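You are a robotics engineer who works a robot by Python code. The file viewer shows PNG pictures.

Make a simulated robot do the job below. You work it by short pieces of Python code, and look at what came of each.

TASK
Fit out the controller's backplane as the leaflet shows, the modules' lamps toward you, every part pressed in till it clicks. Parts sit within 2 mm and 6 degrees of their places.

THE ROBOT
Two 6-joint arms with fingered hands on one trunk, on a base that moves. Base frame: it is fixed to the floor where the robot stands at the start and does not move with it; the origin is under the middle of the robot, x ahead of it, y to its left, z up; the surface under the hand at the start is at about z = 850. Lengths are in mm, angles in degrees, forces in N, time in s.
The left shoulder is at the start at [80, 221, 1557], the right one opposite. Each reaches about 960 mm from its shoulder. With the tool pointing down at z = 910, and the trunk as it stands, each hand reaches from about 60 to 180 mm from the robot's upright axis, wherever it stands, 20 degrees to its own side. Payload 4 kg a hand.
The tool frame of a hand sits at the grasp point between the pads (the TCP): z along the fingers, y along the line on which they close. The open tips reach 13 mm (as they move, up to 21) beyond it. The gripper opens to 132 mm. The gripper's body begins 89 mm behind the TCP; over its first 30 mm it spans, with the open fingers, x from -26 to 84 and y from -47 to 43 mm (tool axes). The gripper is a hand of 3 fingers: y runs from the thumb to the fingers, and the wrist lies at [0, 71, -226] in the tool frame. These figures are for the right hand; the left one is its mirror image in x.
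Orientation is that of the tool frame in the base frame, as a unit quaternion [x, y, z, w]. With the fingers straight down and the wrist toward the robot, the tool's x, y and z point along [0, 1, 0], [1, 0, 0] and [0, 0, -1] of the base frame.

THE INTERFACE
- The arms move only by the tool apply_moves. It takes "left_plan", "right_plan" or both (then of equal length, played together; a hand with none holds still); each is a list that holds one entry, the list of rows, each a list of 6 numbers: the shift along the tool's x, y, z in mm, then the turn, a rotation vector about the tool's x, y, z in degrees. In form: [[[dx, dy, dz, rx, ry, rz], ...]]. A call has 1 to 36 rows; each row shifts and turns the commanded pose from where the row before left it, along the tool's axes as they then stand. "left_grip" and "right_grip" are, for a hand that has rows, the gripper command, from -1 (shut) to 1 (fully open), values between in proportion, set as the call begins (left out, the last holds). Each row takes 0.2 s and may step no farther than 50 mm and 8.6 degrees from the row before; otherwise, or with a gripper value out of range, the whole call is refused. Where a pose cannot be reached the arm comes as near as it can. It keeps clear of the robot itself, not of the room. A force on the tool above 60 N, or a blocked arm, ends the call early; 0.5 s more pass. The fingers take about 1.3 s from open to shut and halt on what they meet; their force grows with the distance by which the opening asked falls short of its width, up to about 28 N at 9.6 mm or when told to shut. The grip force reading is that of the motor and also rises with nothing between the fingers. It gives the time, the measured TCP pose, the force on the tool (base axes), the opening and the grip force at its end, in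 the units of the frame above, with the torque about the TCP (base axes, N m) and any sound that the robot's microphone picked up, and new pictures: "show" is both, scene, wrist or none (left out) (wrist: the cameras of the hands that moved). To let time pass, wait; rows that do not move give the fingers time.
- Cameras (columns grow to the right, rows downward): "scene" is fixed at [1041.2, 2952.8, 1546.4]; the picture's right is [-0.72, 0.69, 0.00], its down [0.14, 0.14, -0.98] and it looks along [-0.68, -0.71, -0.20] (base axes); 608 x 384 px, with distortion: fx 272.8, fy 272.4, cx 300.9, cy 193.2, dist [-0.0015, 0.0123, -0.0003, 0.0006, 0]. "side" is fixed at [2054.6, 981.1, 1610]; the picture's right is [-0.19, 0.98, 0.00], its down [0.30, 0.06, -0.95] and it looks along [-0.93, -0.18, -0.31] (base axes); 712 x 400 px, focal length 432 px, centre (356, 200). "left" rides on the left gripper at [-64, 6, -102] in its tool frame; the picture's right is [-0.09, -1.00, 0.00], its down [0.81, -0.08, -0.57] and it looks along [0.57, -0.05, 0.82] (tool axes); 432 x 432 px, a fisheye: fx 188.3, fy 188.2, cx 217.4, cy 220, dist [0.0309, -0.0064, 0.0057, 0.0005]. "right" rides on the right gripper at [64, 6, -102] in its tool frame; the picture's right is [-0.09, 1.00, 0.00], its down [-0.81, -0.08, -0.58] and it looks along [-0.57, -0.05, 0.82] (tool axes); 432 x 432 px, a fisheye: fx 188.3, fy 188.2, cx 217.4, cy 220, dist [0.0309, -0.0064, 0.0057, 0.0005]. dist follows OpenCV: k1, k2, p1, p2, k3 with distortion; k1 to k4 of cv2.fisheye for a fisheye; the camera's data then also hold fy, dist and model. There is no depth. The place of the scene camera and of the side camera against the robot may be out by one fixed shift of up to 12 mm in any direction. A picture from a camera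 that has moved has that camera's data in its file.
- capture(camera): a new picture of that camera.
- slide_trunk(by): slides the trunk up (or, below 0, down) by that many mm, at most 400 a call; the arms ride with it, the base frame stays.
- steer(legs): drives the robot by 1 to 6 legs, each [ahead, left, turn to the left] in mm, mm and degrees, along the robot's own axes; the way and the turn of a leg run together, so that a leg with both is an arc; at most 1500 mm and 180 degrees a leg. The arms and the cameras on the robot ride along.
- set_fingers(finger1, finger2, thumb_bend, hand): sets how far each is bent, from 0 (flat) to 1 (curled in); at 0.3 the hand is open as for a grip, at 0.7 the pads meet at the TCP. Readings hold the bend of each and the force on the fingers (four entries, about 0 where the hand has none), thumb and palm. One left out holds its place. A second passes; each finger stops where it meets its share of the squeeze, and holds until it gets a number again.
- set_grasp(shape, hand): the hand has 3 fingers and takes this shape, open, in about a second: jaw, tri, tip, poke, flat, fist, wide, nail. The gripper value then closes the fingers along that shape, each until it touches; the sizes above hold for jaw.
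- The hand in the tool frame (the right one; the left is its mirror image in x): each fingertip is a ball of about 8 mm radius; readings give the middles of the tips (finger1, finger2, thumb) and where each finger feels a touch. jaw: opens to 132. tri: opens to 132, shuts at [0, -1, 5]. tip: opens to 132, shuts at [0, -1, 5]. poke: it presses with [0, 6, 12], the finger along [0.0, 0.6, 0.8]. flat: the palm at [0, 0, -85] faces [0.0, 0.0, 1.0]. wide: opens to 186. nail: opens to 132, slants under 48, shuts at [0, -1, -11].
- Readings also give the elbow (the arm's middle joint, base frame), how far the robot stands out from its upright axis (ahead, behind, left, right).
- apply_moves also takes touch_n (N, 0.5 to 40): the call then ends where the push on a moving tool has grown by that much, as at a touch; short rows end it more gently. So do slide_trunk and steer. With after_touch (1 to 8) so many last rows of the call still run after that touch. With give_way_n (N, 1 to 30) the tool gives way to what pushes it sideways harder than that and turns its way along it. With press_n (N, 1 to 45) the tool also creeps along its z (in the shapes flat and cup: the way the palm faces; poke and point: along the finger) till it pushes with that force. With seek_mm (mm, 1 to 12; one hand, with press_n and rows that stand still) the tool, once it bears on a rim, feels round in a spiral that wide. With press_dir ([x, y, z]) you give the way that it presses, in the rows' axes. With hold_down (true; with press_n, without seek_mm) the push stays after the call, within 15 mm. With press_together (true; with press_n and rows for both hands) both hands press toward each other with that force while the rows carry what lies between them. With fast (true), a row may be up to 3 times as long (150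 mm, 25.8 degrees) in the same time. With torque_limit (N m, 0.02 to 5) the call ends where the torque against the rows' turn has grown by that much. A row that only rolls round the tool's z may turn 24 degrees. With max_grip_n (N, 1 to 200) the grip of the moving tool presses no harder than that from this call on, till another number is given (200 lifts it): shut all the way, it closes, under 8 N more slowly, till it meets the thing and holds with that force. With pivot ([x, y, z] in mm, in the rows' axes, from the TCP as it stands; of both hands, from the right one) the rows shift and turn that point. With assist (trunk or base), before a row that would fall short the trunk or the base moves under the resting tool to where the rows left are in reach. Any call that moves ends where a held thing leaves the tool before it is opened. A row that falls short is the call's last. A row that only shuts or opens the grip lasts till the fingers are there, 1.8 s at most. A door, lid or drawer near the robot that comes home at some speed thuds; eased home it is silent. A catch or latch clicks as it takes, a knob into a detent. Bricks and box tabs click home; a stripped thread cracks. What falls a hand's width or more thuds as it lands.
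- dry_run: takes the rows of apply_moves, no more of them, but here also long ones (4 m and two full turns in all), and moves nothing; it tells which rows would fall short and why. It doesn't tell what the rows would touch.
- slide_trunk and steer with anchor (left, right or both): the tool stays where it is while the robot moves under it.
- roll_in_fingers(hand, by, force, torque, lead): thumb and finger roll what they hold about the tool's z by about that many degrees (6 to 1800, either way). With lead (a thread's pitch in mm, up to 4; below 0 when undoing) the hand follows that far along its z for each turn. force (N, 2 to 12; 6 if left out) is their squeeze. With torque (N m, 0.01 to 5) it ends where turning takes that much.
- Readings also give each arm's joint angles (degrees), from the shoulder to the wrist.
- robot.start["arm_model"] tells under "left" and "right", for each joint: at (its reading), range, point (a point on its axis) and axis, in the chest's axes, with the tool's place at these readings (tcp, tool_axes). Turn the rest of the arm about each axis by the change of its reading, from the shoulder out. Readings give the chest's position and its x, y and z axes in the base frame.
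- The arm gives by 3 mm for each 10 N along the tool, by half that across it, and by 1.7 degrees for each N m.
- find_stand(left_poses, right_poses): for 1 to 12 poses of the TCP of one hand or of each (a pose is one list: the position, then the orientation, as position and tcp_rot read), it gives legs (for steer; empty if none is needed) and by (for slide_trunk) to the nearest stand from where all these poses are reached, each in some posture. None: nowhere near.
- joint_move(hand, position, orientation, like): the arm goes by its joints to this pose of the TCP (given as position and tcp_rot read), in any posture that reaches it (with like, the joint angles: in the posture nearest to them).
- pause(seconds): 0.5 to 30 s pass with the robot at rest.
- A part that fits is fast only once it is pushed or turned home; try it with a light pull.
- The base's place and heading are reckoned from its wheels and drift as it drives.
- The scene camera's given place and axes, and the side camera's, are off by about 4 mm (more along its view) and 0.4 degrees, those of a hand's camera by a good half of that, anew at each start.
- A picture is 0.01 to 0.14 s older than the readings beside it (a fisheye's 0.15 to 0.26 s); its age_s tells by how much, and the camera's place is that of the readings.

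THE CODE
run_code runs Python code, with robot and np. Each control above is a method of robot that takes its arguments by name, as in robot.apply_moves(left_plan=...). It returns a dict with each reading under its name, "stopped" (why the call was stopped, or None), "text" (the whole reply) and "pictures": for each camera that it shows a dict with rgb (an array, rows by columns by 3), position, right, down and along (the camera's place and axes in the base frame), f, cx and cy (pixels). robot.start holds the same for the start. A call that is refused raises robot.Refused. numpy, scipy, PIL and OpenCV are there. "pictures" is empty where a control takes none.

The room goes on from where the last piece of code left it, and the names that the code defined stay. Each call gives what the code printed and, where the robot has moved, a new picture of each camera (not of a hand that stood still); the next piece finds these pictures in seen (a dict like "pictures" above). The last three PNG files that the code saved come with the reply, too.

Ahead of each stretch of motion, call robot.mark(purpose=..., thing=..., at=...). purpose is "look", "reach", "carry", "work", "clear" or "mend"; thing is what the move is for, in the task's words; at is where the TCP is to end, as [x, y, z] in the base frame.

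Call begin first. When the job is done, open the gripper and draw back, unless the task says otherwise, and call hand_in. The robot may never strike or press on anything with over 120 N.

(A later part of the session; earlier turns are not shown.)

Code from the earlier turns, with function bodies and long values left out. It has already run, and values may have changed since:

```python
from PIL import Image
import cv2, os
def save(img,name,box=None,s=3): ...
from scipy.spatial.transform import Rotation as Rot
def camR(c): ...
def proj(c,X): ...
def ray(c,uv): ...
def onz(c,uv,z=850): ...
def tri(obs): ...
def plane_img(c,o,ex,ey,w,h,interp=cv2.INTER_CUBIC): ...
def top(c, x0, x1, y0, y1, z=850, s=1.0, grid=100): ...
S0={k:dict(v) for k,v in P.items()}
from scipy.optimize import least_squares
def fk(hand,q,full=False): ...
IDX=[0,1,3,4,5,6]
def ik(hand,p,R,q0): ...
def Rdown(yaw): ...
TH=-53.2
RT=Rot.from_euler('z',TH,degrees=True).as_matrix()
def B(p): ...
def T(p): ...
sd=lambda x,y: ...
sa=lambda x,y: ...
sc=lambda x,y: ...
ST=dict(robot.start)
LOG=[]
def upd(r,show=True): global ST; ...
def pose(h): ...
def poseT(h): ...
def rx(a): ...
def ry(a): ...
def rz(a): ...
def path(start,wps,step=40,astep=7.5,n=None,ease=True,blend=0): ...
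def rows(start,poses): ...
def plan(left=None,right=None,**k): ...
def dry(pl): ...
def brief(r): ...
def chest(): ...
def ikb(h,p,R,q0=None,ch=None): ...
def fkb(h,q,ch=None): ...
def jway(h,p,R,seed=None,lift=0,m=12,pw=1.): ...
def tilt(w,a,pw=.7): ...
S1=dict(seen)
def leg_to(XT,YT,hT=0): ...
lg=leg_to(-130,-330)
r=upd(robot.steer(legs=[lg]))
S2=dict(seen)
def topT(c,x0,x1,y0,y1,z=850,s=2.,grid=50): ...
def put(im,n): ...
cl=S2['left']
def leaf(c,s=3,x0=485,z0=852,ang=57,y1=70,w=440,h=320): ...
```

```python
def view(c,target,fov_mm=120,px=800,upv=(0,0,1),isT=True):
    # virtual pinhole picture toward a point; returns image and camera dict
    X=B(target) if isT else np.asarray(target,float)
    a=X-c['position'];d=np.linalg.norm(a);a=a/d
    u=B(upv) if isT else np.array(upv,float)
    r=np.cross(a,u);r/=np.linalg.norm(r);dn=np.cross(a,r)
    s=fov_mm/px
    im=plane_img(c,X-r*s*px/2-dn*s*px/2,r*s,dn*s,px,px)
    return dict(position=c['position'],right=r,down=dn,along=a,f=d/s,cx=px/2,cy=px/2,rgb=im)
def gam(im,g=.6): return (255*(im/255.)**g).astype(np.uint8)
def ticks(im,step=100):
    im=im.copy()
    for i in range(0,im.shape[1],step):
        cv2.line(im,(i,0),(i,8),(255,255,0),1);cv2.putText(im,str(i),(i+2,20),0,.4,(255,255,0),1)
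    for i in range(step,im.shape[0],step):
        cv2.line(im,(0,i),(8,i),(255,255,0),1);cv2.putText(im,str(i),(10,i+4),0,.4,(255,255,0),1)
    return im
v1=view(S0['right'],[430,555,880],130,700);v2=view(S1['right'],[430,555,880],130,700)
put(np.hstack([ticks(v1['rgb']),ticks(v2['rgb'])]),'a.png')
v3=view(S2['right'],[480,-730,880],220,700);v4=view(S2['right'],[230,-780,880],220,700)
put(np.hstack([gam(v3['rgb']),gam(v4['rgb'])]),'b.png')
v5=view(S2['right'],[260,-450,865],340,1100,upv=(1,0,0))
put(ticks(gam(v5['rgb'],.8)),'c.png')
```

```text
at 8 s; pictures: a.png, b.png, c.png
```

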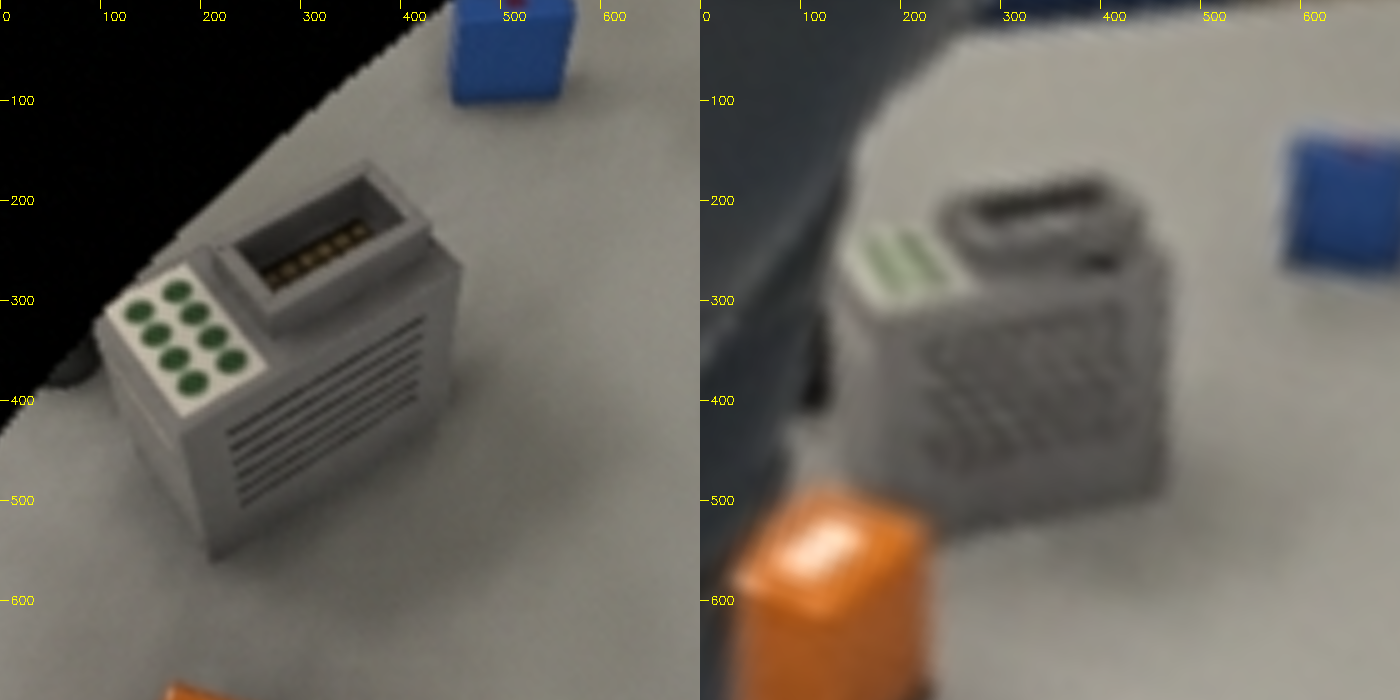

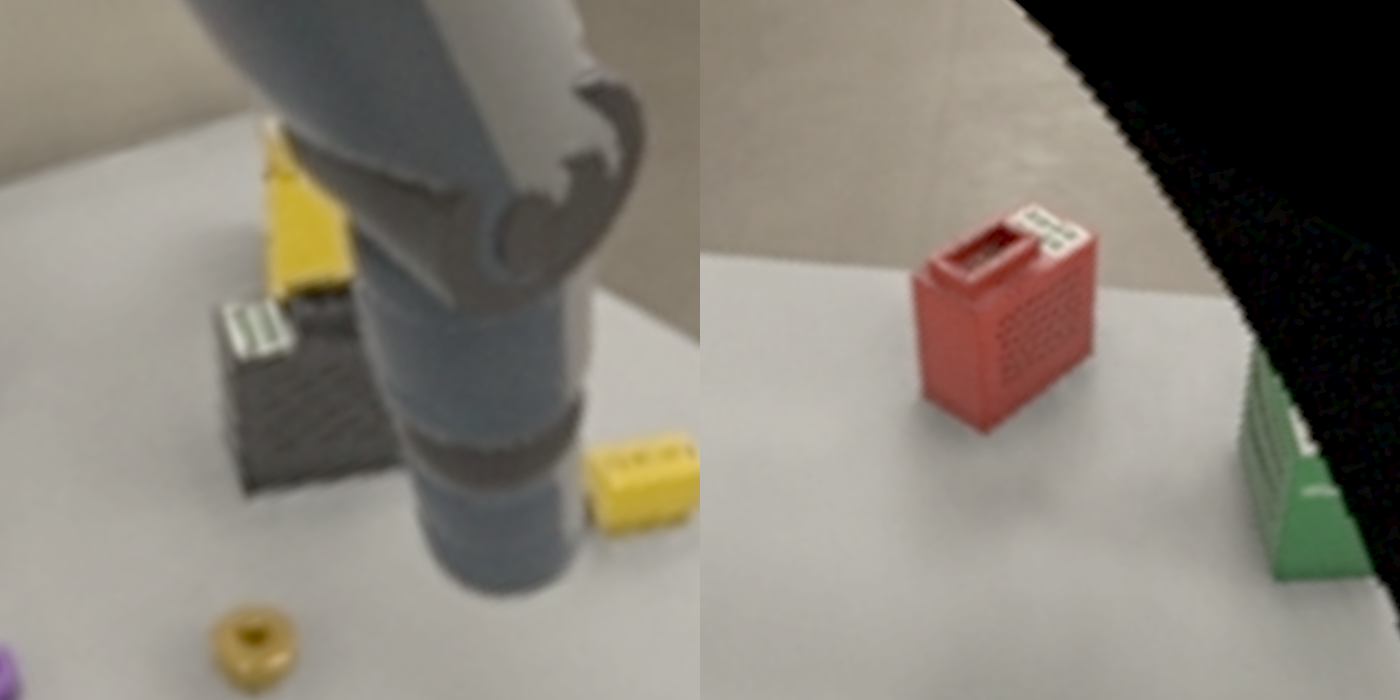

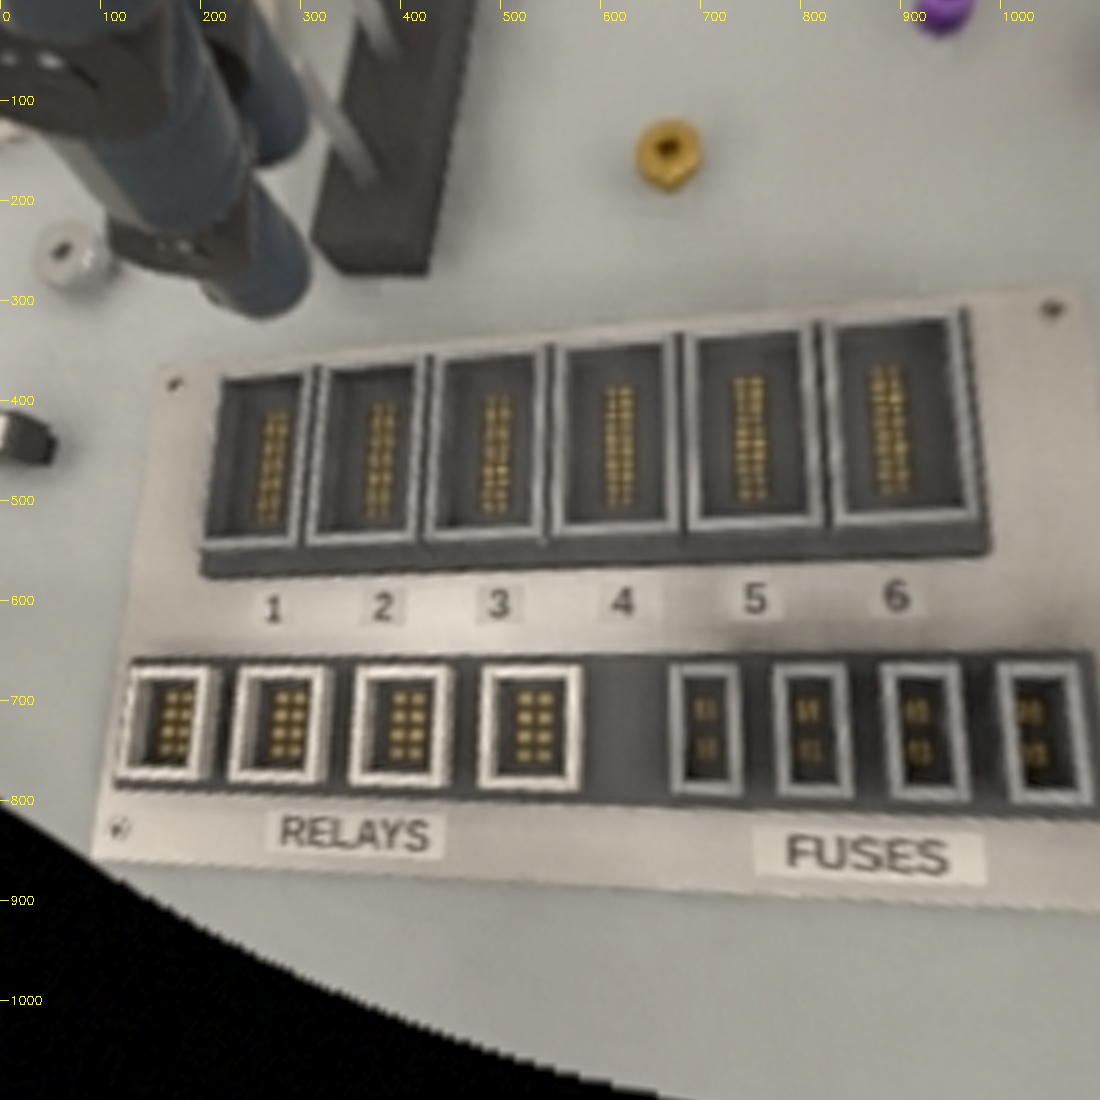

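```python
def fitbox(obs,x0,free=('x','y','yaw'),verbose=True):
    # obs: (cam,(sx,sy,sz),uv); box axes: x toward yaw; sx,sy in -1..1, sz 0..1
    keys=list(free);d=dict(x0)
    def pt(d,s): return np.array([d['x'],d['y'],d['z']])+rz(d['yaw'])@np.array([s[0]*d['L']/2,s[1]*d['W']/2,s[2]*d['H']])
    def f(v):
        d.update(zip(keys,v));return np.concatenate([(proj(c,B(pt(d,s)))-uv)/c['f']*200 for c,s,uv in obs])
    s=least_squares(f,[d[k] for k in keys]);f(s.x)
    if verbose: print({k:round(float(v),1) for k,v in d.items()},'res',np.abs(s.fun).max().round(2))
    return d
# grey: x toward the lamps
g=fitbox([(v1,(1,1,1),(180,430)),(v1,(1,-1,1),(92,312)),(v1,(-1,1,1),(463,266)),(v1,(1,1,0),(212,561)),(v1,(-1,1,0),(445,410)),
          (v2,(-1,1,1),(472,268)),(v2,(-1,1,0),(463,497)),(v2,(1,1,1),(180,325))],dict(x=430,y=555,z=850,yaw=140,L=58,W=32,H=50),('x','y','yaw','L','W','H'))
for h in (8,10,12):
    q=T(onz(v1,[(213,249),(368,160),(432,225),(272,312)],850+g['H']+h));print(h,(q-[g['x'],g['y'],0])@rz(g['yaw']))
q=T(onz(v1,[(275,335),(427,250)],850+g['H']));print((q-[g['x'],g['y'],0])@rz(g['yaw']))
rd=fitbox([(v4,(-1,1,0),(287,435)),(v4,(-1,-1,0),(222,398)),(v4,(1,1,0),(394,355)),(v4,(1,1,1),(400,235)),(v4,(-1,-1,1),(212,272)),(v4,(-1,1,1),(280,308))],dict(x=250,y=-790,z=850,yaw=-120,L=58,W=32,H=50),('x','y','yaw','L','W','H'))
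def ikm(h,p,R,seeds=None):
    # p,R in chest frame; several seeds
    out=[]
    sg=1
    for j5,j7 in ((-30,-100),(30,100),(0,0),(-10,-160),(10,160)):
        q,e=ik(h,np.array(p,float),R,[0,0,0,80,j5,-70,j7])
        if e<1 and not any(np.abs(q-o).max()<3 for o in out): out.append(q)
    return out
for z in (900,1000):
  for x in (280,350,450,550):
    for y in (-220,-150,-50,100):
        print(z,x,y,[q[IDX].round().astype(int).tolist() for q in ikm('right',[x,y,z-1557],Rdown(180))])
```

```text
{'x': 419.8, 'y': 560.8, 'z': 850.0, 'yaw': 187.5, 'L': 57.4, 'W': 29.2, 'H': 48.3} res 1.34
8 [[  7.82  -8.23 906.25]
 [-25.36  -9.67 906.25]
 [-25.14   8.99 906.25]
 [  7.05   8.48 906.25]]
10 [[  8.53  -6.68 908.25]
 [-24.17  -8.09 908.25]
 [-23.95  10.29 908.25]
 [  7.77   9.79 908.25]]
12 [[  9.25  -5.12 910.25]
 [-22.98  -6.52 910.25]
 [-22.77  11.6  910.25]
 [  8.5   11.11 910.25]]
[[  6.38   7.52 898.25]
 [-25.56   7.83 898.25]]
{'x': 246.0, 'y': -800.1, 'z': 850.0, 'yaw': -125.1, 'L': 54.5, 'W': -29.5, 'H': 52.3} res 0.5
900 280 -220 []
900 280 -150 [[-28, -34, 113, -25, -46, -140]]
900 280 -50 [[-52, -24, 108, -35, -62, -117], [-52, -24, 108, 145, 62, 63]]
900 280 100 [[-67, -5, 92, -38, -73, -106], [-67, -5, 92, 142, 73, 74]]
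900 350 -220 []
900 350 -150 [[-19, -24, 108, -17, -47, -153]]
900 350 -50 [[-40, -17, 103, -29, -57, -130], [-40, -17, 103, 151, 57, 50]]
900 350 100 [[-58, 0, 86, -36, -67, -114], [-58, 0, 86, 144, 67, 66]]
900 450 -220 []
900 450 -150 [[-13, -10, 97, -11, -48, -162]]
900 450 -50 [[-29, -4, 91, -23, -53, -142]]
900 450 100 [[-47, 10, 74, -33, -59, -123], [-47, 10, 74, 147, 59, 57]]
900 550 -220 []
900 550 -150 [[-10, 5, 81, -9, -47, -166]]
900 550 -50 [[-23, 10, 75, -19, -49, -149]]
900 550 100 [[-39, 24, 54, -32, -50, -127], [-39, 24, 54, 148, 50, 53]]
1000 280 -220 []
1000 280 -150 [[-28, -37, 131, -20, -60, -147]]
1000 280 -50 [[-52, -25, 125, -31, -75, -127]]
1000 280 100 [[-67, -5, 109, -36, -87, -116], [-67, -5, 109, 144, 87, 64]]
1000 350 -220 []
1000 350 -150 [[-19, -26, 126, -14, -63, -159]]
1000 350 -50 [[-40, -17, 120, -26, -72, -139]]
1000 350 100 [[-58, 0, 103, -33, -81, -124]]
1000 450 -220 []
1000 450 -150 [[-13, -10, 114, -9, -65, -166]]
1000 450 -50 [[-29, -5, 108, -20, -69, -149]]
1000 450 100 [[-47, 9, 92, -29, -74, -132]]
1000 550 -220 []
1000 550 -150 [[-10, 5, 98, -7, -63, -169]]
1000 550 -50 [[-23, 9, 93, -16, -65, -155]]
1000 550 100 [[-39, 21, 75, -26, -66, -137]]
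at 8 s; pictures: none, as the robot has not moved
```

```python
def W(x,y,z,yaw,pitch=0,roll=0): return (B([x,y,z]),RT@rx(roll)@ry(-pitch)@Rdown(yaw))
def gv(w): return float(np.clip(w/66-1,-1,1))
def rob(): 
    x,y,h=ST['robot x, y, heading'];return np.r_[T([x,y,0])[:2],h-TH]
robot.mark(purpose='reach',thing='black module',at=B([350,-530,1025]).tolist())
r=upd(robot.steer(legs=[leg_to(-65,-360)]),False);brief(r);print(rob())
S3=dict(left=robot.capture(camera='left'),right=robot.capture(camera='right'))
print(S3['left'].keys())
r=upd(robot.set_grasp(shape='tri',hand='left'),False);print(r['left_fingertips'],r['left_bend'],r['left_grip_width'])
```

```text
t 9.7 stopped None
left T [ 377.07 -156.7  1032.6 ] yaw -89.7 z [ 0.38 -0.   -0.93] F [-0.04  0.78  0.3 ] tq [ 0.02 -0.03  0.  ] w 132.1 g 0.0
right T [ 350.7  -527.49 1025.2 ] yaw 90.3 z [ 0.17 -0.   -0.98] F [ 0.14 -0.48  0.  ] tq [-0.01  0.03  0.01] w 132.0 g 0.0
[ -64.98 -362.14    0.3 ]
dict_keys(['stopped', 'text', 'taken', 'pictures'])
[[-11.9, 73.8, 5.3], [11.8, 74.3, 6.2], [-0.5, -75.5, 3.6]] [0.3, 0.3, 0.3] 132.1
at 11 s; pictures: scene, right, left, side
```

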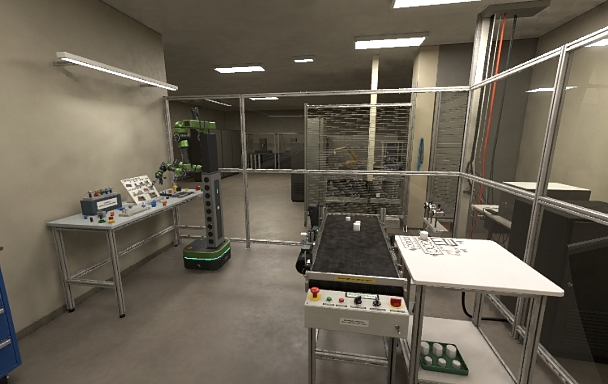

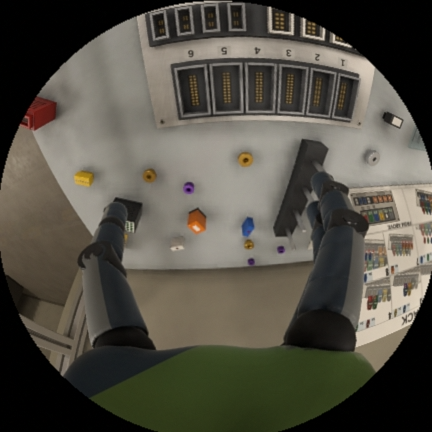

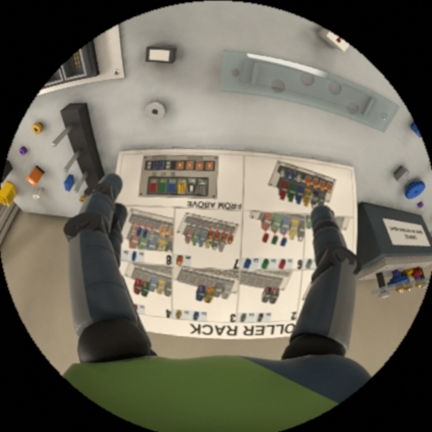

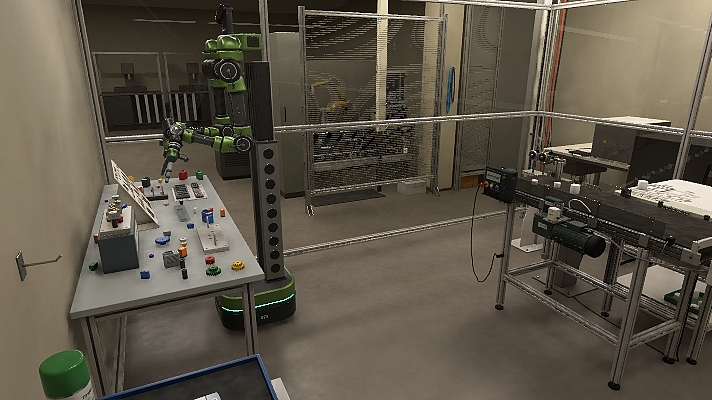

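```python
S3=dict(seen)
def go(left=None,right=None,lw=None,rw=None,mark=None,check=True,kw={},**k):
    pl=plan(left=left,right=right,**k)
    if check:
        d=robot.dry_run(**pl)
        if not d['text'].startswith('every row'):
            print('NOT MOVED',d['text']);return None
    if lw is not None: pl['left_grip']=gv(lw)
    if rw is not None: pl['right_grip']=gv(rw)
    if mark:
        w=(right or left) if len(mark)<3 else dict(left=left,right=right)[mark[2]]
        robot.mark(purpose=mark[0],thing=mark[1],at=[float(v) for v in w[-1][0]])
    r=upd(robot.apply_moves(**pl,**kw),False);brief(r)
    for l in r['text'].split('\n'):
        if any(s in l for s in ('sound','click','thud','stop','touch','seek','short','slid','heard')): print('  >>',l)
    return r
r=go(left=[W(478,-130,1050,-90,40)],right=[W(470,-712,965,72,0)],rw=90,mark=('reach','black module'))
```

```text
t 13.5 stopped None
left T [ 479.64 -130.27 1049.5 ] yaw -90.0 z [ 0.64  0.   -0.77] F [-1.5 -0.  -0.9] tq [ 0.   -0.01  0.01] w 132.1 g 0.1
right T [ 470.51 -714.41  964.  ] yaw 72.3 z [-0.  0. -1.] F [ 0.42 -0.44 -0.1 ] tq [-0.02 -0.02  0.03] w 90.7 g 0.0
at 14 s; pictures: scene, right, left, side
```

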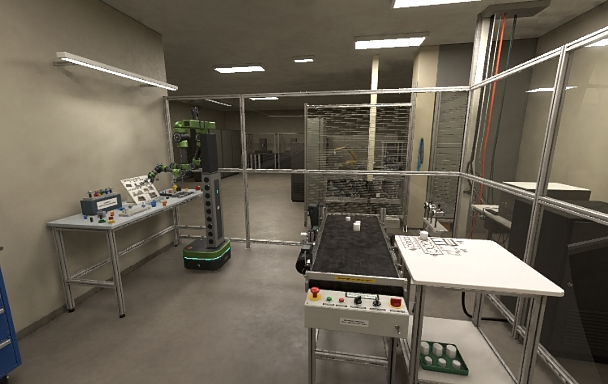

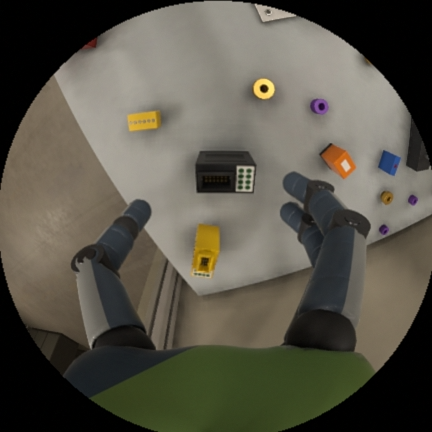

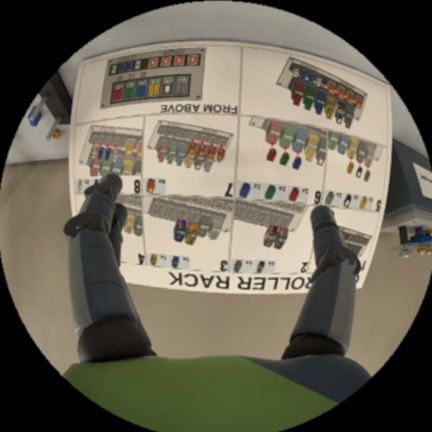

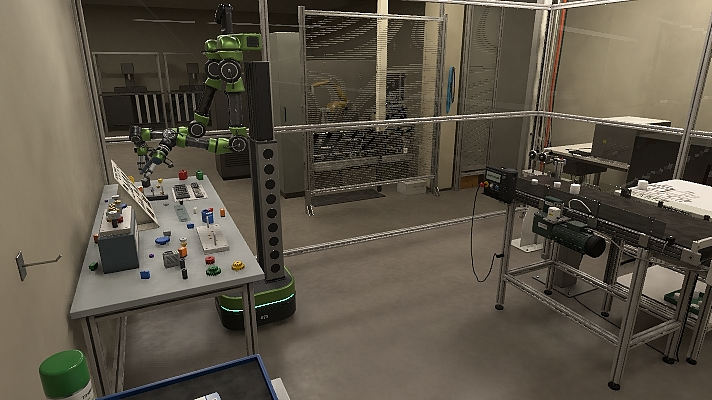

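```python
S4=dict(seen)
def leaf2(c,s=3.4,ang=55):
    a=T(onz(c,(82,61),852));b=T(onz(c,(389,83),852));e=(a-b)/np.linalg.norm(a-b)
    n=np.cross([0,0,1],e);up=n*np.cos(np.radians(ang))+np.array([0,0,np.sin(np.radians(ang))])
    print(a,b)
    return plane_img(c,B(b-e*10+up*310),B(e/s),B(-up/s),int(440*s),int(320*s),cv2.INTER_LANCZOS4)
put(leaf2(S4['left']),'a.png')
put(topT(S4['right'],300,760,-900,-450,s=2.6),'b.png')
vb=view(S4['right'],[477,-716,880],110,880);put(ticks(gam(vb['rgb'],.5)),'c.png')
```

```text
[ 470.63 -322.62  852.  ] [440.92  97.8  852.  ]
at 14 s; pictures: a.png, b.png, c.png
```

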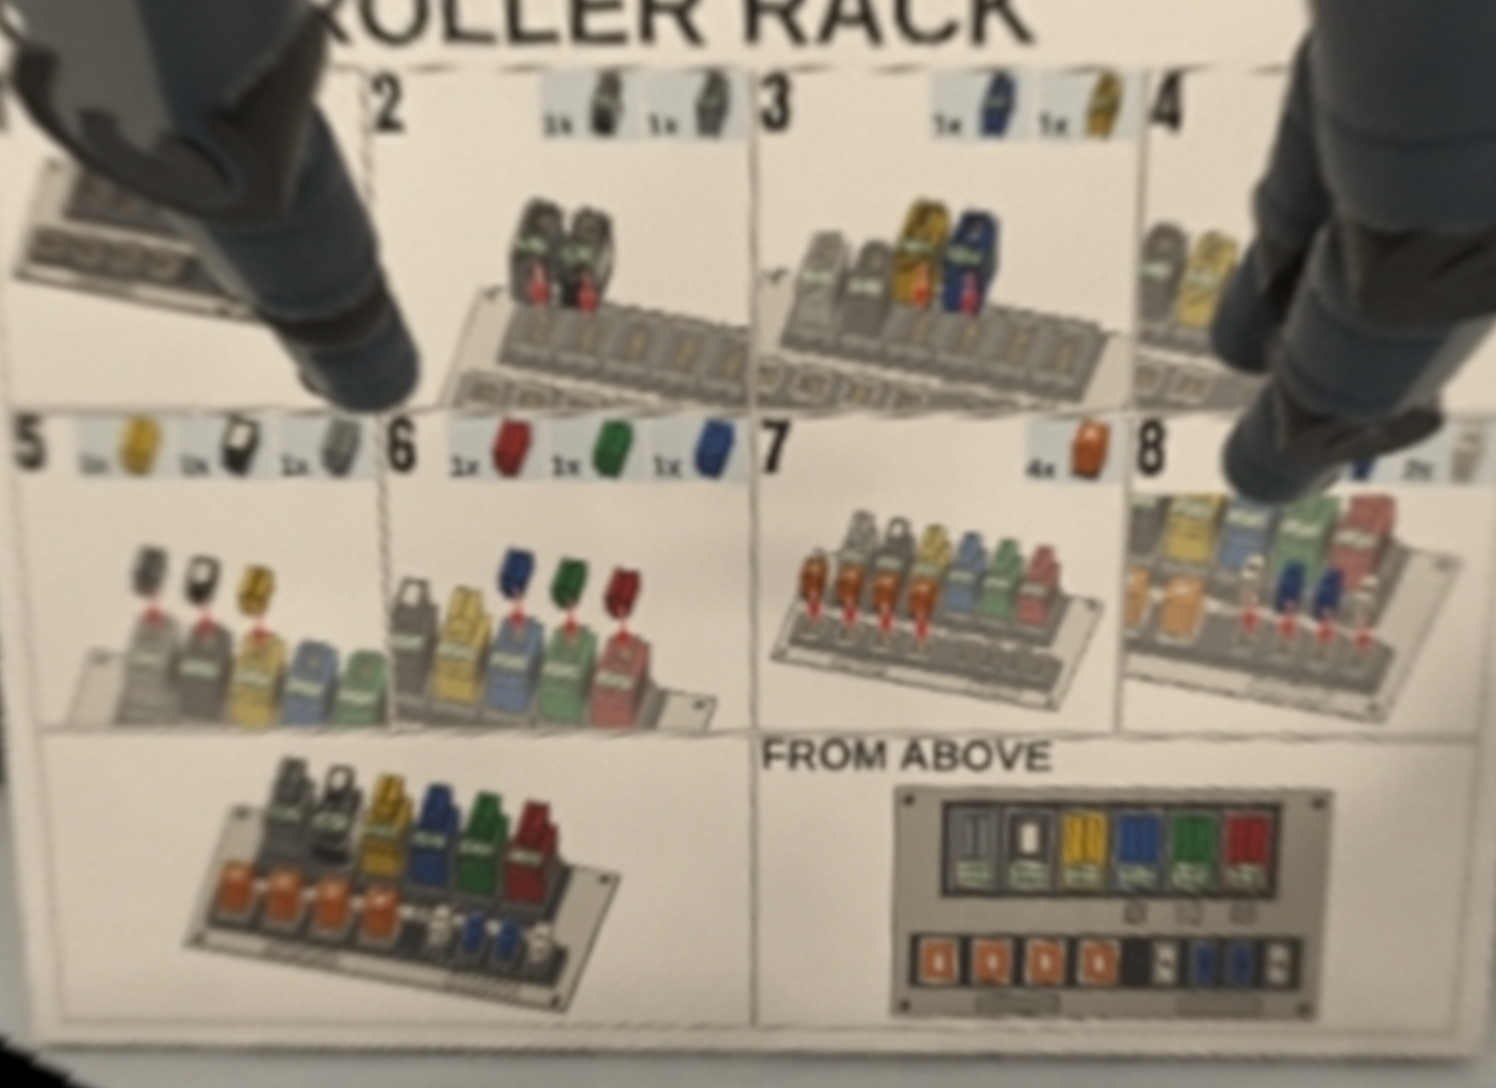

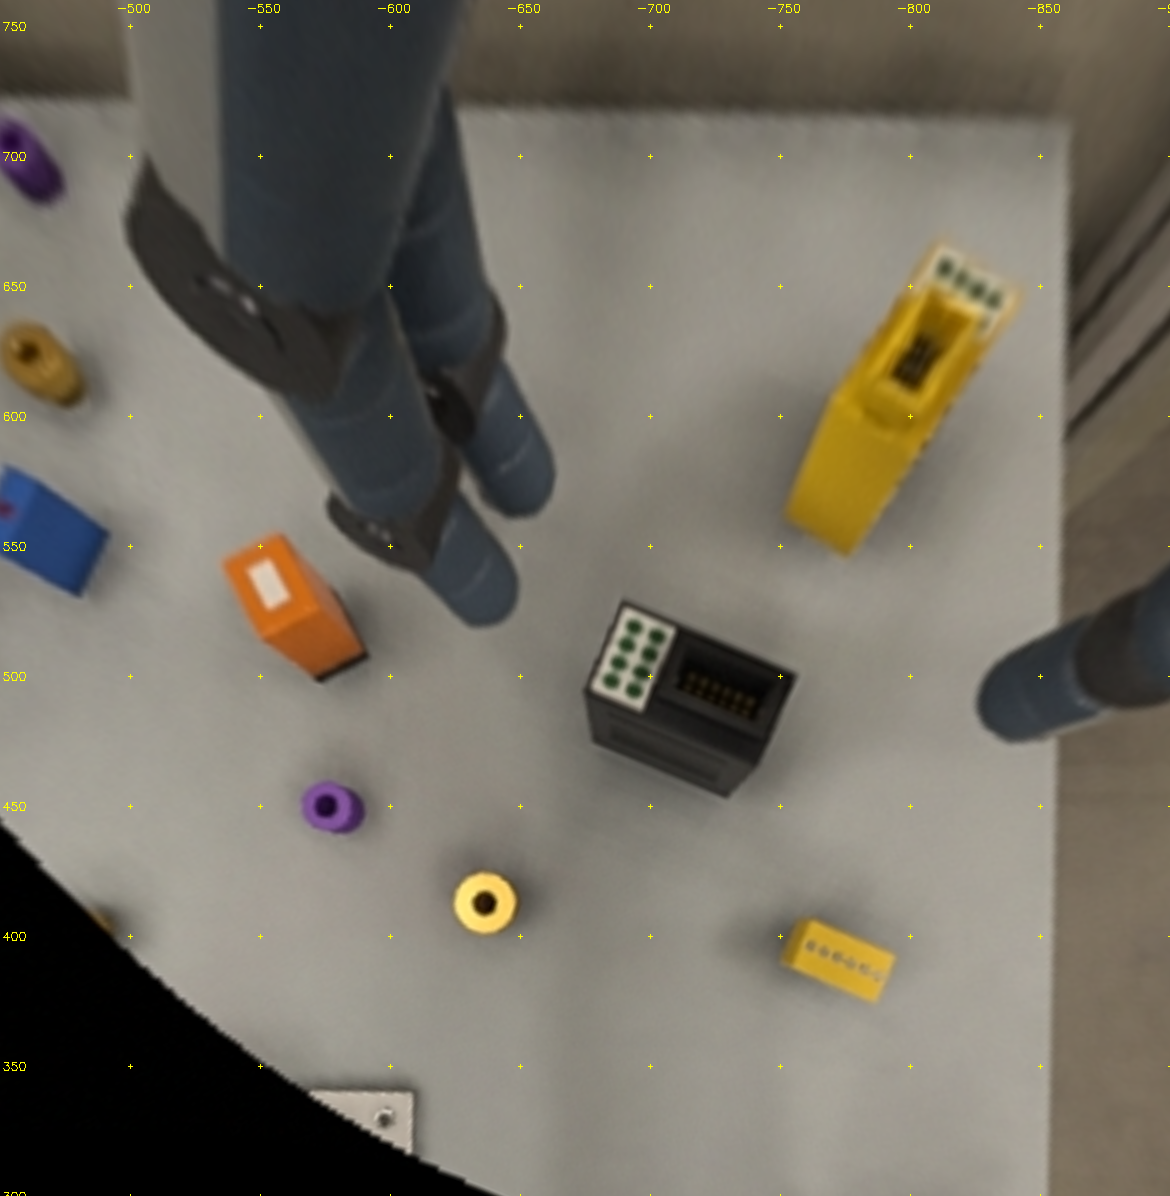

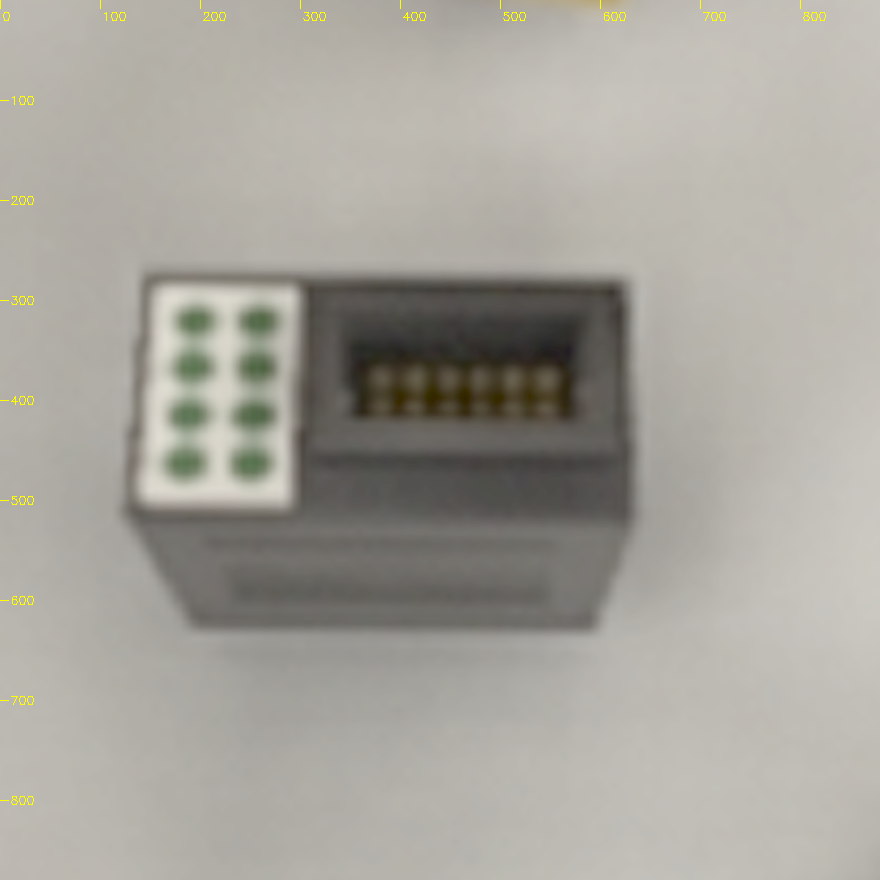

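```python
bk=fitbox([(vb,(1,-1,1),(144,270)),(vb,(1,1,1),(124,516)),(vb,(-1,-1,1),(629,277)),(vb,(-1,1,1),(636,520)),(vb,(1,1,0),(190,630)),(vb,(-1,1,0),(597,632))],dict(x=477,y=-716,z=850,yaw=70,L=56,W=30,H=50),('x','y','yaw','L','W','H'))
def tipsB(h):
    p,R=pose(h);return p+np.array(ST[h+'_fingertips'])@R.T
def tipview(c,h,n='a.png'):
    ims=[]
    for t in tipsB(h):
        v=view(c,t,40,400,upv=-pose(h)[1][:,2],isT=False);im=gam(v['rgb']).copy()
        cv2.circle(im,(200,200),80,(255,255,0),1);cv2.drawMarker(im,(200,200),(255,255,0),0,10);ims.append(im)
    return np.hstack(ims)
put(np.vstack([tipview(S4['right'],'right'),tipview(S4['left'],'left')]),'a.png')
p,R=pose('right');print(R.T@(S4['right']['position']-p),camR(S4['right'])@R)
p,R=pose('left');print(R.T@(S4['left']['position']-p),camR(S4['left'])@R)
print(ST['right_fingertips'])
```

```text
{'x': 477.5, 'y': -709.3, 'z': 850.0, 'yaw': 67.0, 'L': 56.1, 'W': 29.7, 'H': 50.7} res 0.23
[  63.79    6.15 -102.32] [[-0.09  1.    0.  ]
 [-0.81 -0.07 -0.58]
 [-0.57 -0.05  0.82]]
[ -63.52    3.64 -103.13] [[-0.09 -1.   -0.  ]
 [ 0.82 -0.07 -0.57]
 [ 0.57 -0.05  0.82]]
[[12.0, 52.6, 6.7], [-12.6, 53.2, 5.9], [0.1, -54.4, 4.1]]
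at 14 s; pictures: a.png
```

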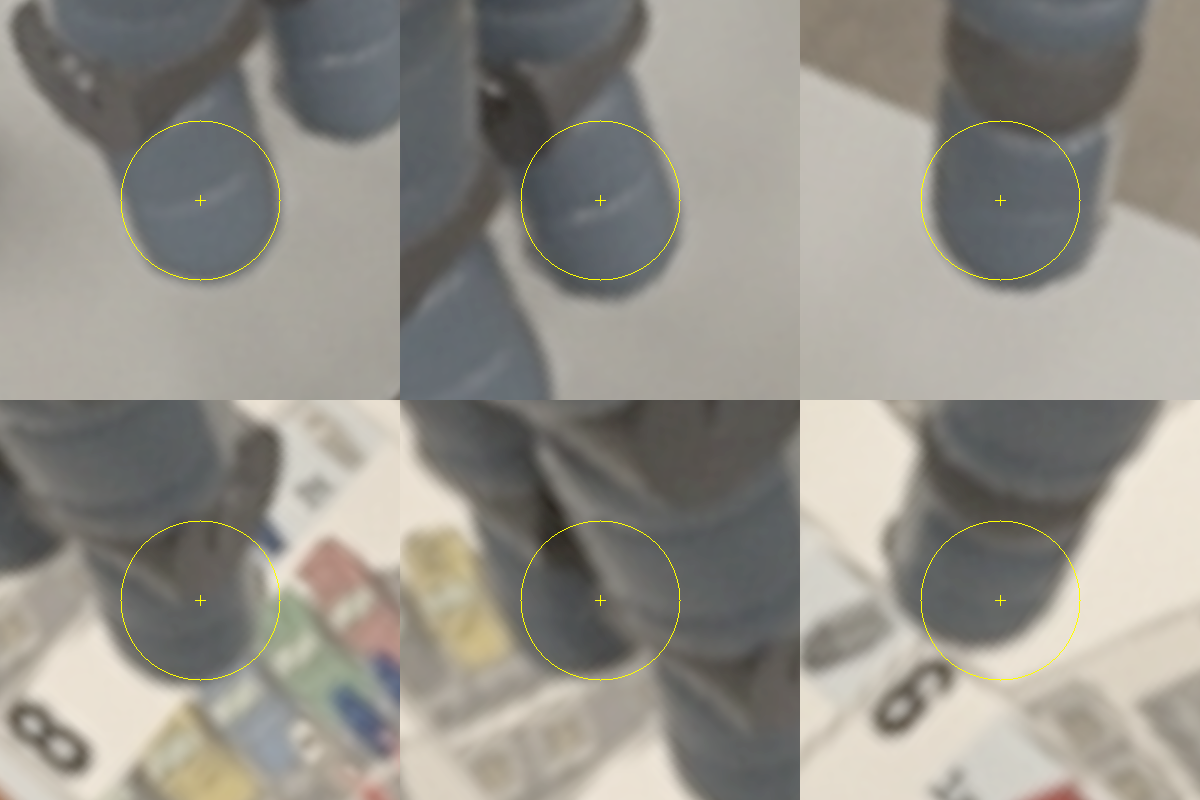

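```python
LS=[robot.start]+LOG
print(len(LS),[l['clock'] for l in LS])
for S,l in ((S0,LS[0]),(S1,LS[1]),(S2,LS[2]),(S3,LS[4]),(S4,LS[5])):
    for h in ('left','right'):
        p=np.array(l[h+'_position']);R=Rot.from_quat(l[h+'_tcp_rot']).as_matrix()
        print(h,R.T@(S[h]['position']-p),(camR(S[h])@R)[2].round(4).tolist(),(camR(S[h])@R)[0].round(4).tolist())
print(ST['right_tcp_rot'],ST['right_position'])
```

```text
6 [0.0, 4.5, 7.8, 9.7, 10.6, 13.5]
left [ -63.76    6.24 -102.48] [0.5708, -0.0536, 0.8193] [-0.0916, -0.9958, -0.0013]
right [  63.4    4.9 -103.4] [-0.5741, -0.0538, 0.817] [-0.0939, 0.9956, -0.0005]
left [ -61.83    5.63 -101.13] [0.5748, -0.0525, 0.8166] [-0.0904, -0.9959, -0.0005]
right [  63.02    6.04 -102.11] [-0.5723, -0.055, 0.8182] [-0.0925, 0.9957, 0.0022]
left [ -63.58    5.09 -100.69] [0.5741, -0.0535, 0.8171] [-0.0919, -0.9958, -0.0006]
right [  63.52    5.28 -102.34] [-0.572, -0.0535, 0.8185] [-0.0907, 0.9959, 0.0017]
left [ -62.59    5.54 -102.74] [0.571, -0.055, 0.8191] [-0.0953, -0.9954, -0.0004]
right [  62.34    5.26 -102.16] [-0.5684, -0.0519, 0.8211] [-0.091, 0.9958, -0.0]
left [ -63.52    3.64 -103.13] [0.5719, -0.0535, 0.8186] [-0.0915, -0.9958, -0.0012]
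right [  63.79    6.15 -102.32] [-0.5735, -0.0531, 0.8175] [-0.0918, 0.9958, 0.0003]
[0.58, 0.814, 0.001, -0.002] [-290.2, -804.7, 964.0]
at 14 s; pictures: none, as the robot has not moved
```

```python
def cap(h): return robot.capture(camera=h)['pictures'][h]
print(S4['right']['position'],S4['left']['position'])
for i in range(2):
    c=cap('right');d=cap('left');print(c['position'],d['position'],np.abs(c['rgb'].astype(int)-S4['right']['rgb']).mean())
r=upd(robot.pause(seconds=.5),False);print(r['right_position'],r['left_position'],r['right_tcp_rot'],r['right_fingertips'],r['right_joint angles'])
for h in ('left','right'):
    c=cap(h);p,R=pose(h);print(c['position'],R.T@(c['position']-p))
print(LOG[-2]['right_position'],LOG[-2]['left_position'],LOG[-2]['right_joint angles'])
```

```text
[-305.  -742.8 1066.6] [ 111.2 -372.4 1088. ]
[-305.  -742.8 1066.6] [ 111.2 -372.4 1088. ] 0.7297060756744399
[-305.  -742.8 1066.6] [ 111.2 -372.4 1088. ] 4.761967021033379
[-290.2, -804.7, 964.1] [182.6, -462.4, 1049.1] [0.58, 0.814, 0.001, -0.002] [[12.0, 52.6, 6.7], [-12.6, 53.2, 5.9], [0.1, -54.4, 4.1]] [8.1, 15.6, 0.0, 78.0, -39.9, -99.3, -84.8]
[ 110.8 -372.6 1087.5] [ -63.4     3.59 -103.25]
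[-305.  -742.9 1066.7] [  63.7     6.12 -102.32]
[-290.2, -804.7, 964.0] [183.0, -462.1, 1049.5] [8.1, 15.6, 0.0, 78.0, -39.9, -99.3, -84.8]
at 14 s; pictures: scene, side
```

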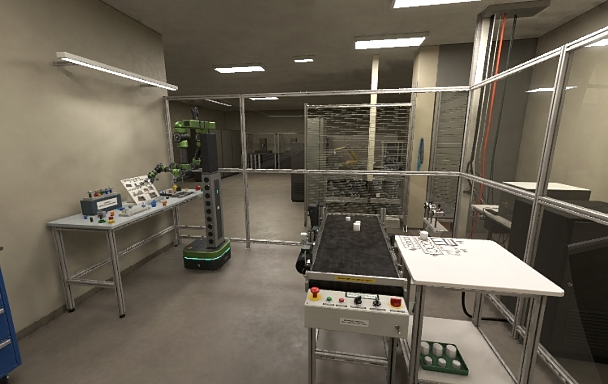

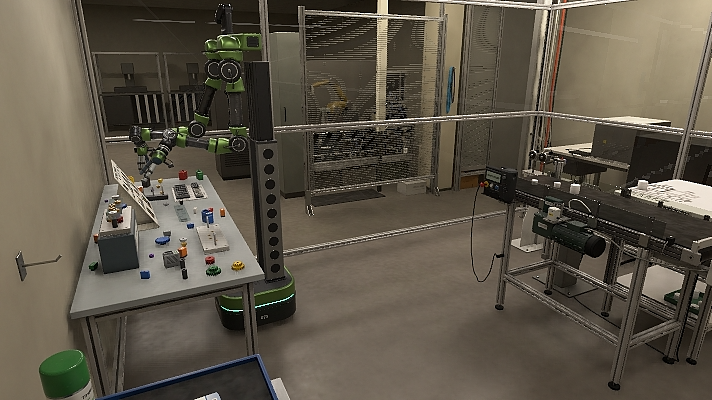

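```python
from scipy.ndimage import map_coordinates, gaussian_filter
EOBS={'left':[],'right':[]}
for S,l in ((S0,LS[0]),(S1,LS[1]),(S2,LS[2]),(S3,LS[4]),(S4,LS[5])):
    for h in ('left','right'):
        p=np.array(l[h+'_position']);R=Rot.from_quat(l[h+'_tcp_rot']).as_matrix()
        EOBS[h].append((R.T@(S[h]['position']-p),camR(S[h])@R))
E={h:(np.mean([e[0] for e in EOBS[h]],0),Rot.from_matrix([e[1] for e in EOBS[h]]).mean().as_matrix()) for h in EOBS}
print(E)
def rigid(c,h,p,R):
    d=dict(c);d['position']=p+R@E[h][0];M=E[h][1]@R.T;d['right'],d['down'],d['along']=M
    d['tool']=(p.copy(),R.copy());d['hand']=h;d['raw']=c if 'raw' not in c else c['raw'];return d
SHOTS=[]
def shot(h,c=None):
    c=c or cap(h);p,R=pose(h)
    EOBS[h].append((R.T@(c['position']-p),camR(c)@R))
    d=rigid(c,h,p,R);d['tips']=np.array(ST[h+'_fingertips']);d['rob']=rob();SHOTS.append(d);return d
def box_edges(L,Wd,z0,z1,cx=0,cy=0,top_only=False):
    Ed=[];a,b=L/2,Wd/2
    X,Y,Z=np.eye(3);o=np.array([cx,cy,0.])
    for s in (1,-1):
        Ed.append((o+[s*a,-b,z1],o+[s*a,b,z1],[s*X,Z]));Ed.append((o+[-a,s*b,z1],o+[a,s*b,z1],[s*Y,Z]))
        if top_only: continue
        Ed.append((o+[s*a,-b,z0],o+[s*a,b,z0],[s*X]));Ed.append((o+[-a,s*b,z0],o+[a,s*b,z0],[s*Y]))
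        for t in (1,-1): Ed.append((o+[s*a,t*b,z0],o+[s*a,t*b,z1],[s*X,t*Y]))
    return Ed
def pR(d): return np.array([d['x'],d['y'],d['z']]),rz(d['yaw'])@ry(d.get('ty',0))@rx(d.get('tx',0))
def samples(c,model,d,sp=1.5,vis=None):
    p,R=pR(d);cp=R.T@(T(c['position'])-p);Ed=model(d);out=[]
    for i,(a,b,ns) in enumerate(Ed):
        m=(a+b)/2;v=cp-m;v=v/np.linalg.norm(v)
        if ns and max(n@v for n in ns)<0.06: continue
        n=max(2,int(np.linalg.norm(b-a)/sp))
        out+= [(i,t) for t in np.linspace(.1,.9,n)]
    return np.array(out)
def spts(model,d,S):
    p,R=pR(d);Ed=model(d);A=np.array([e[0] for e in Ed]);Bb=np.array([e[1] for e in Ed]);i=S[:,0].astype(int);t=S[:,1:]
    D=Bb[i]-A[i];return B(p+(A[i]+D*t)@R.T),B((D/np.linalg.norm(D,axis=1)[:,None])@R.T)
def fingermask(c,X,rad=10.5):
    # True where the sight line to X passes a finger before reaching it
    if 'tips' not in c: return np.zeros(len(X),bool)
    p,R=c['tool'];cp=c['position'];v=X-cp;L=np.linalg.norm(v,axis=1);v=v/L[:,None];bad=np.zeros(len(X),bool)
    for t in c['tips']:
        sg=np.sign(t[1]) if abs(t[1])>1 else 1
        for s in np.linspace(0,1,8):
            q=p+R@(t+s*np.array([0,sg*14,-30]));a=(q-cp)@v.T
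            dist=np.linalg.norm((q-cp)-v*a[:,None],axis=1);bad|=(dist<rad+2*s)&(a<L+4)
    return bad
def efit(cs,model,d0,free=('x','y','yaw'),rng=(5,3,2,1.5,1.5),verbose=True,mask=None,sp=1.5):
    if isinstance(cs,dict): cs=[cs]
    d=dict(d0);keys=list(free)
    ims=[gaussian_filter(np.sqrt(c['rgb'].astype(float)+4),(.6,.6,0)) for c in cs]
    for rg in rng:
        data=[]
        for c,im in zip(cs,ims):
            S=samples(c,model,d,sp);X,D=spts(model,d,S);ok=~fingermask(c,X)
            if mask is not None: ok&=~mask(c,X)
            u=proj(c,X);tn=proj(c,X+D*.5)-u;tn/=np.linalg.norm(tn,axis=1)[:,None]+1e-9;n=np.c_[-tn[:,1],tn[:,0]]
            ok&=np.hypot(u[:,0]-216,u[:,1]-216)<208
            s=np.arange(-rg-.5,rg+.51,.25);prof=0
            for k in (-1,0,1):
                q=u[:,None]+n[:,None]*s[None,:,None]+tn[:,None]*k
                prof=prof+np.stack([map_coordinates(im[...,ch],[q[...,1],q[...,0]],order=3 if False else 1,mode='nearest') for ch in range(3)],-1)/3
            g=np.linalg.norm(prof[:,4:]-prof[:,:-4],axis=-1);ss=s[2:-2]
            j=np.argmax(g*np.exp(-.5*(ss/(rg*1.0))**2),1);ii=np.arange(len(j))
            for _ in range(3):
                jp=np.clip(j+1,0,len(ss)-1);jm=np.clip(j-1,0,len(ss)-1)
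                j=np.where(g[ii,jp]>g[ii,j],jp,np.where(g[ii,jm]>g[ii,j],jm,j))
            gm=g[ii,j];ok&=(gm>.25)&(j>0)&(j<len(ss)-1)
            wv=np.clip(g-.6*gm[:,None],0,None)*(np.abs(ss[None]-ss[j][:,None])<=1.01);off=(wv*ss).sum(1)/(wv.sum(1)+1e-9)
            data.append((c,S[ok],(u+n*off[:,None])[ok],n[ok],np.sqrt(np.clip(gm[ok],0,1.5))))
        def f(v):
            d.update(zip(keys,v))
            return np.concatenate([((proj(c,spts(model,d,S)[0])-m)*n).sum(1)*w for c,S,m,n,w in data])
        s=least_squares(f,[d[k] for k in keys],loss='cauchy',f_scale=max(.4,rg/4),diff_step=None,x_scale=1.);f(s.x)
    if verbose: print({k:round(float(v),2) for k,v in d.items()},'n',len(s.fun),'med',np.median(np.abs(s.fun)).round(2))
    return d
def over(c,items,target=None,fov=110,px=660,g=.6,upv=None):
    model,d=items[0]
    if target is None: target=[d['x'],d['y'],d['z']+d.get('H',20)/2]
    if upv is None: upv=T(-camR(c)[1])*-1
    v=view(c,target,fov,px,upv=upv);im=gam(v['rgb'],g).copy()
    for (model,d),col in zip(items,[(255,255,0),(0,255,255),(255,0,255)]*5):
        S=samples(c,model,d,1.5);X,_=spts(model,d,S)
        for u in proj(v,X): cv2.circle(im,(int(round(u[0])),int(round(u[1]))),1,col,-1)
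    return im
def m_box(d): return box_edges(d['L'],d['W'],0,d['H'])
def m_mod(d):
    return box_edges(d['L'],d['W'],0,d['H'])+box_edges(d.get('pl',16),d.get('pw',27),0,d['H'],cx=d.get('px',19),top_only=True)
c=shot('right');
bk=efit(c,m_mod,dict(bk,pl=16,pw=27,px=19),('x','y','yaw','L','W','H','pl','pw','px'),rng=(2,1.5,1.2,1.2))
put(over(c,[(m_mod,bk)]),'a.png')
```

```text
{'left': (array([ -63.06,    5.23, -102.03]), array([[-0.09, -1.  , -0.  ],
       [ 0.81, -0.07, -0.58],
       [ 0.57, -0.05,  0.82]])), 'right': (array([  63.21,    5.53, -102.47]), array([[-0.09,  1.  ,  0.  ],
       [-0.82, -0.07, -0.57],
       [-0.57, -0.05,  0.82]]))}
{'x': 477.2, 'y': -710.15, 'z': 850.0, 'yaw': 67.02, 'L': 55.92, 'W': 29.3, 'H': 51.1, 'pl': 13.84, 'pw': 26.57, 'px': 19.47} n 250 med 0.06
at 14 s; pictures: a.png
```

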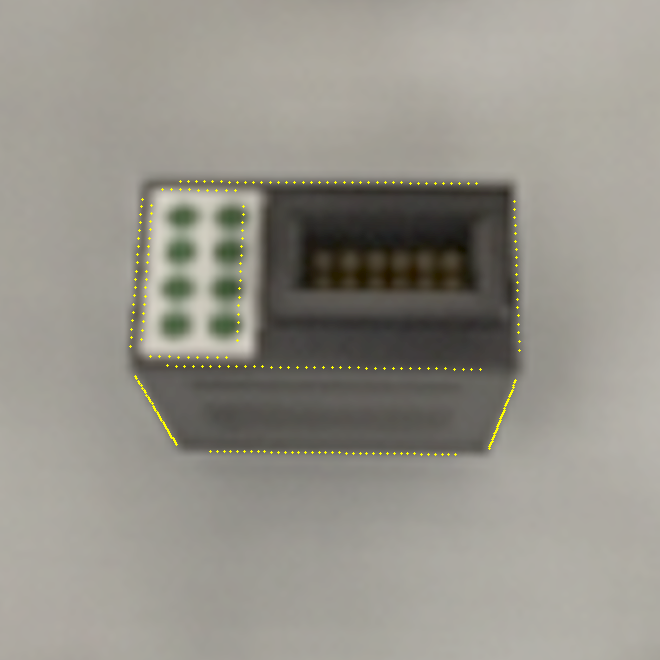

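```python
MOD=dict(L=56,W=29.6,H=50.3,pl=17.5,pw=26.6,px=17.7)
bk=efit(c,m_mod,dict(bk,**MOD),rng=(2,1.2,1.2))
r=go(right=[W(bk['x'],bk['y'],930,bk['yaw']),W(bk['x'],bk['y'],891,bk['yaw'])],rw=76,mark=('reach','black module'),step=25)
c=shot('right');bk2=efit(c,m_mod,bk)
def intool(c,d):
    p,R=c['tool'];q,Q=pR(d);return R.T@(B(q)-p),R.T@RT@Q
print(intool(c,bk2),ST['right_fingertips'])
put(np.hstack([over(c,[(m_mod,bk2)],fov=130),over(c,[(m_mod,bk)],fov=130)]),'a.png')
```

```text
{'x': 477.45, 'y': -710.22, 'z': 850.0, 'yaw': 67.08, 'L': 56.0, 'W': 29.6, 'H': 50.3, 'pl': 17.5, 'pw': 26.6, 'px': 17.7} n 244 med 0.1
t 15.6 stopped None
left T [ 474.94 -128.38 1051.6 ] yaw -89.9 z [ 0.65 -0.   -0.76] F [-1.04  0.28 -0.2 ] tq [-0.01  0.03 -0.05] w 132.1 g 0.0
right T [ 479.18 -708.66  911.3 ] yaw 67.4 z [ 0.04  0.05 -1.  ] F [-9.62 -2.67 48.1 ] tq [ 2.03 -0.74  0.41] w 73.3 g 0.0
  >> right_touch: [[8.6, 46.4, 12.9], [-9.1, 47.7, 12.9], -]
{'x': 478.66, 'y': -712.04, 'z': 850.0, 'yaw': 82.35, 'L': 56.0, 'W': 29.6, 'H': 50.3, 'pl': 17.5, 'pw': 26.6, 'px': 17.7} n 46 med 0.31
(array([ 0.02, -7.23, 60.97]), array([[ 0.26,  0.97, -0.01],
       [ 0.96, -0.26,  0.06],
       [ 0.06, -0.03, -1.  ]])) [[12.4, 45.6, 4.1], [-11.9, 45.7, 3.7], [0.2, -47.1, 3.4]]
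at 16 s; pictures: scene, right, left, side, a.png
```

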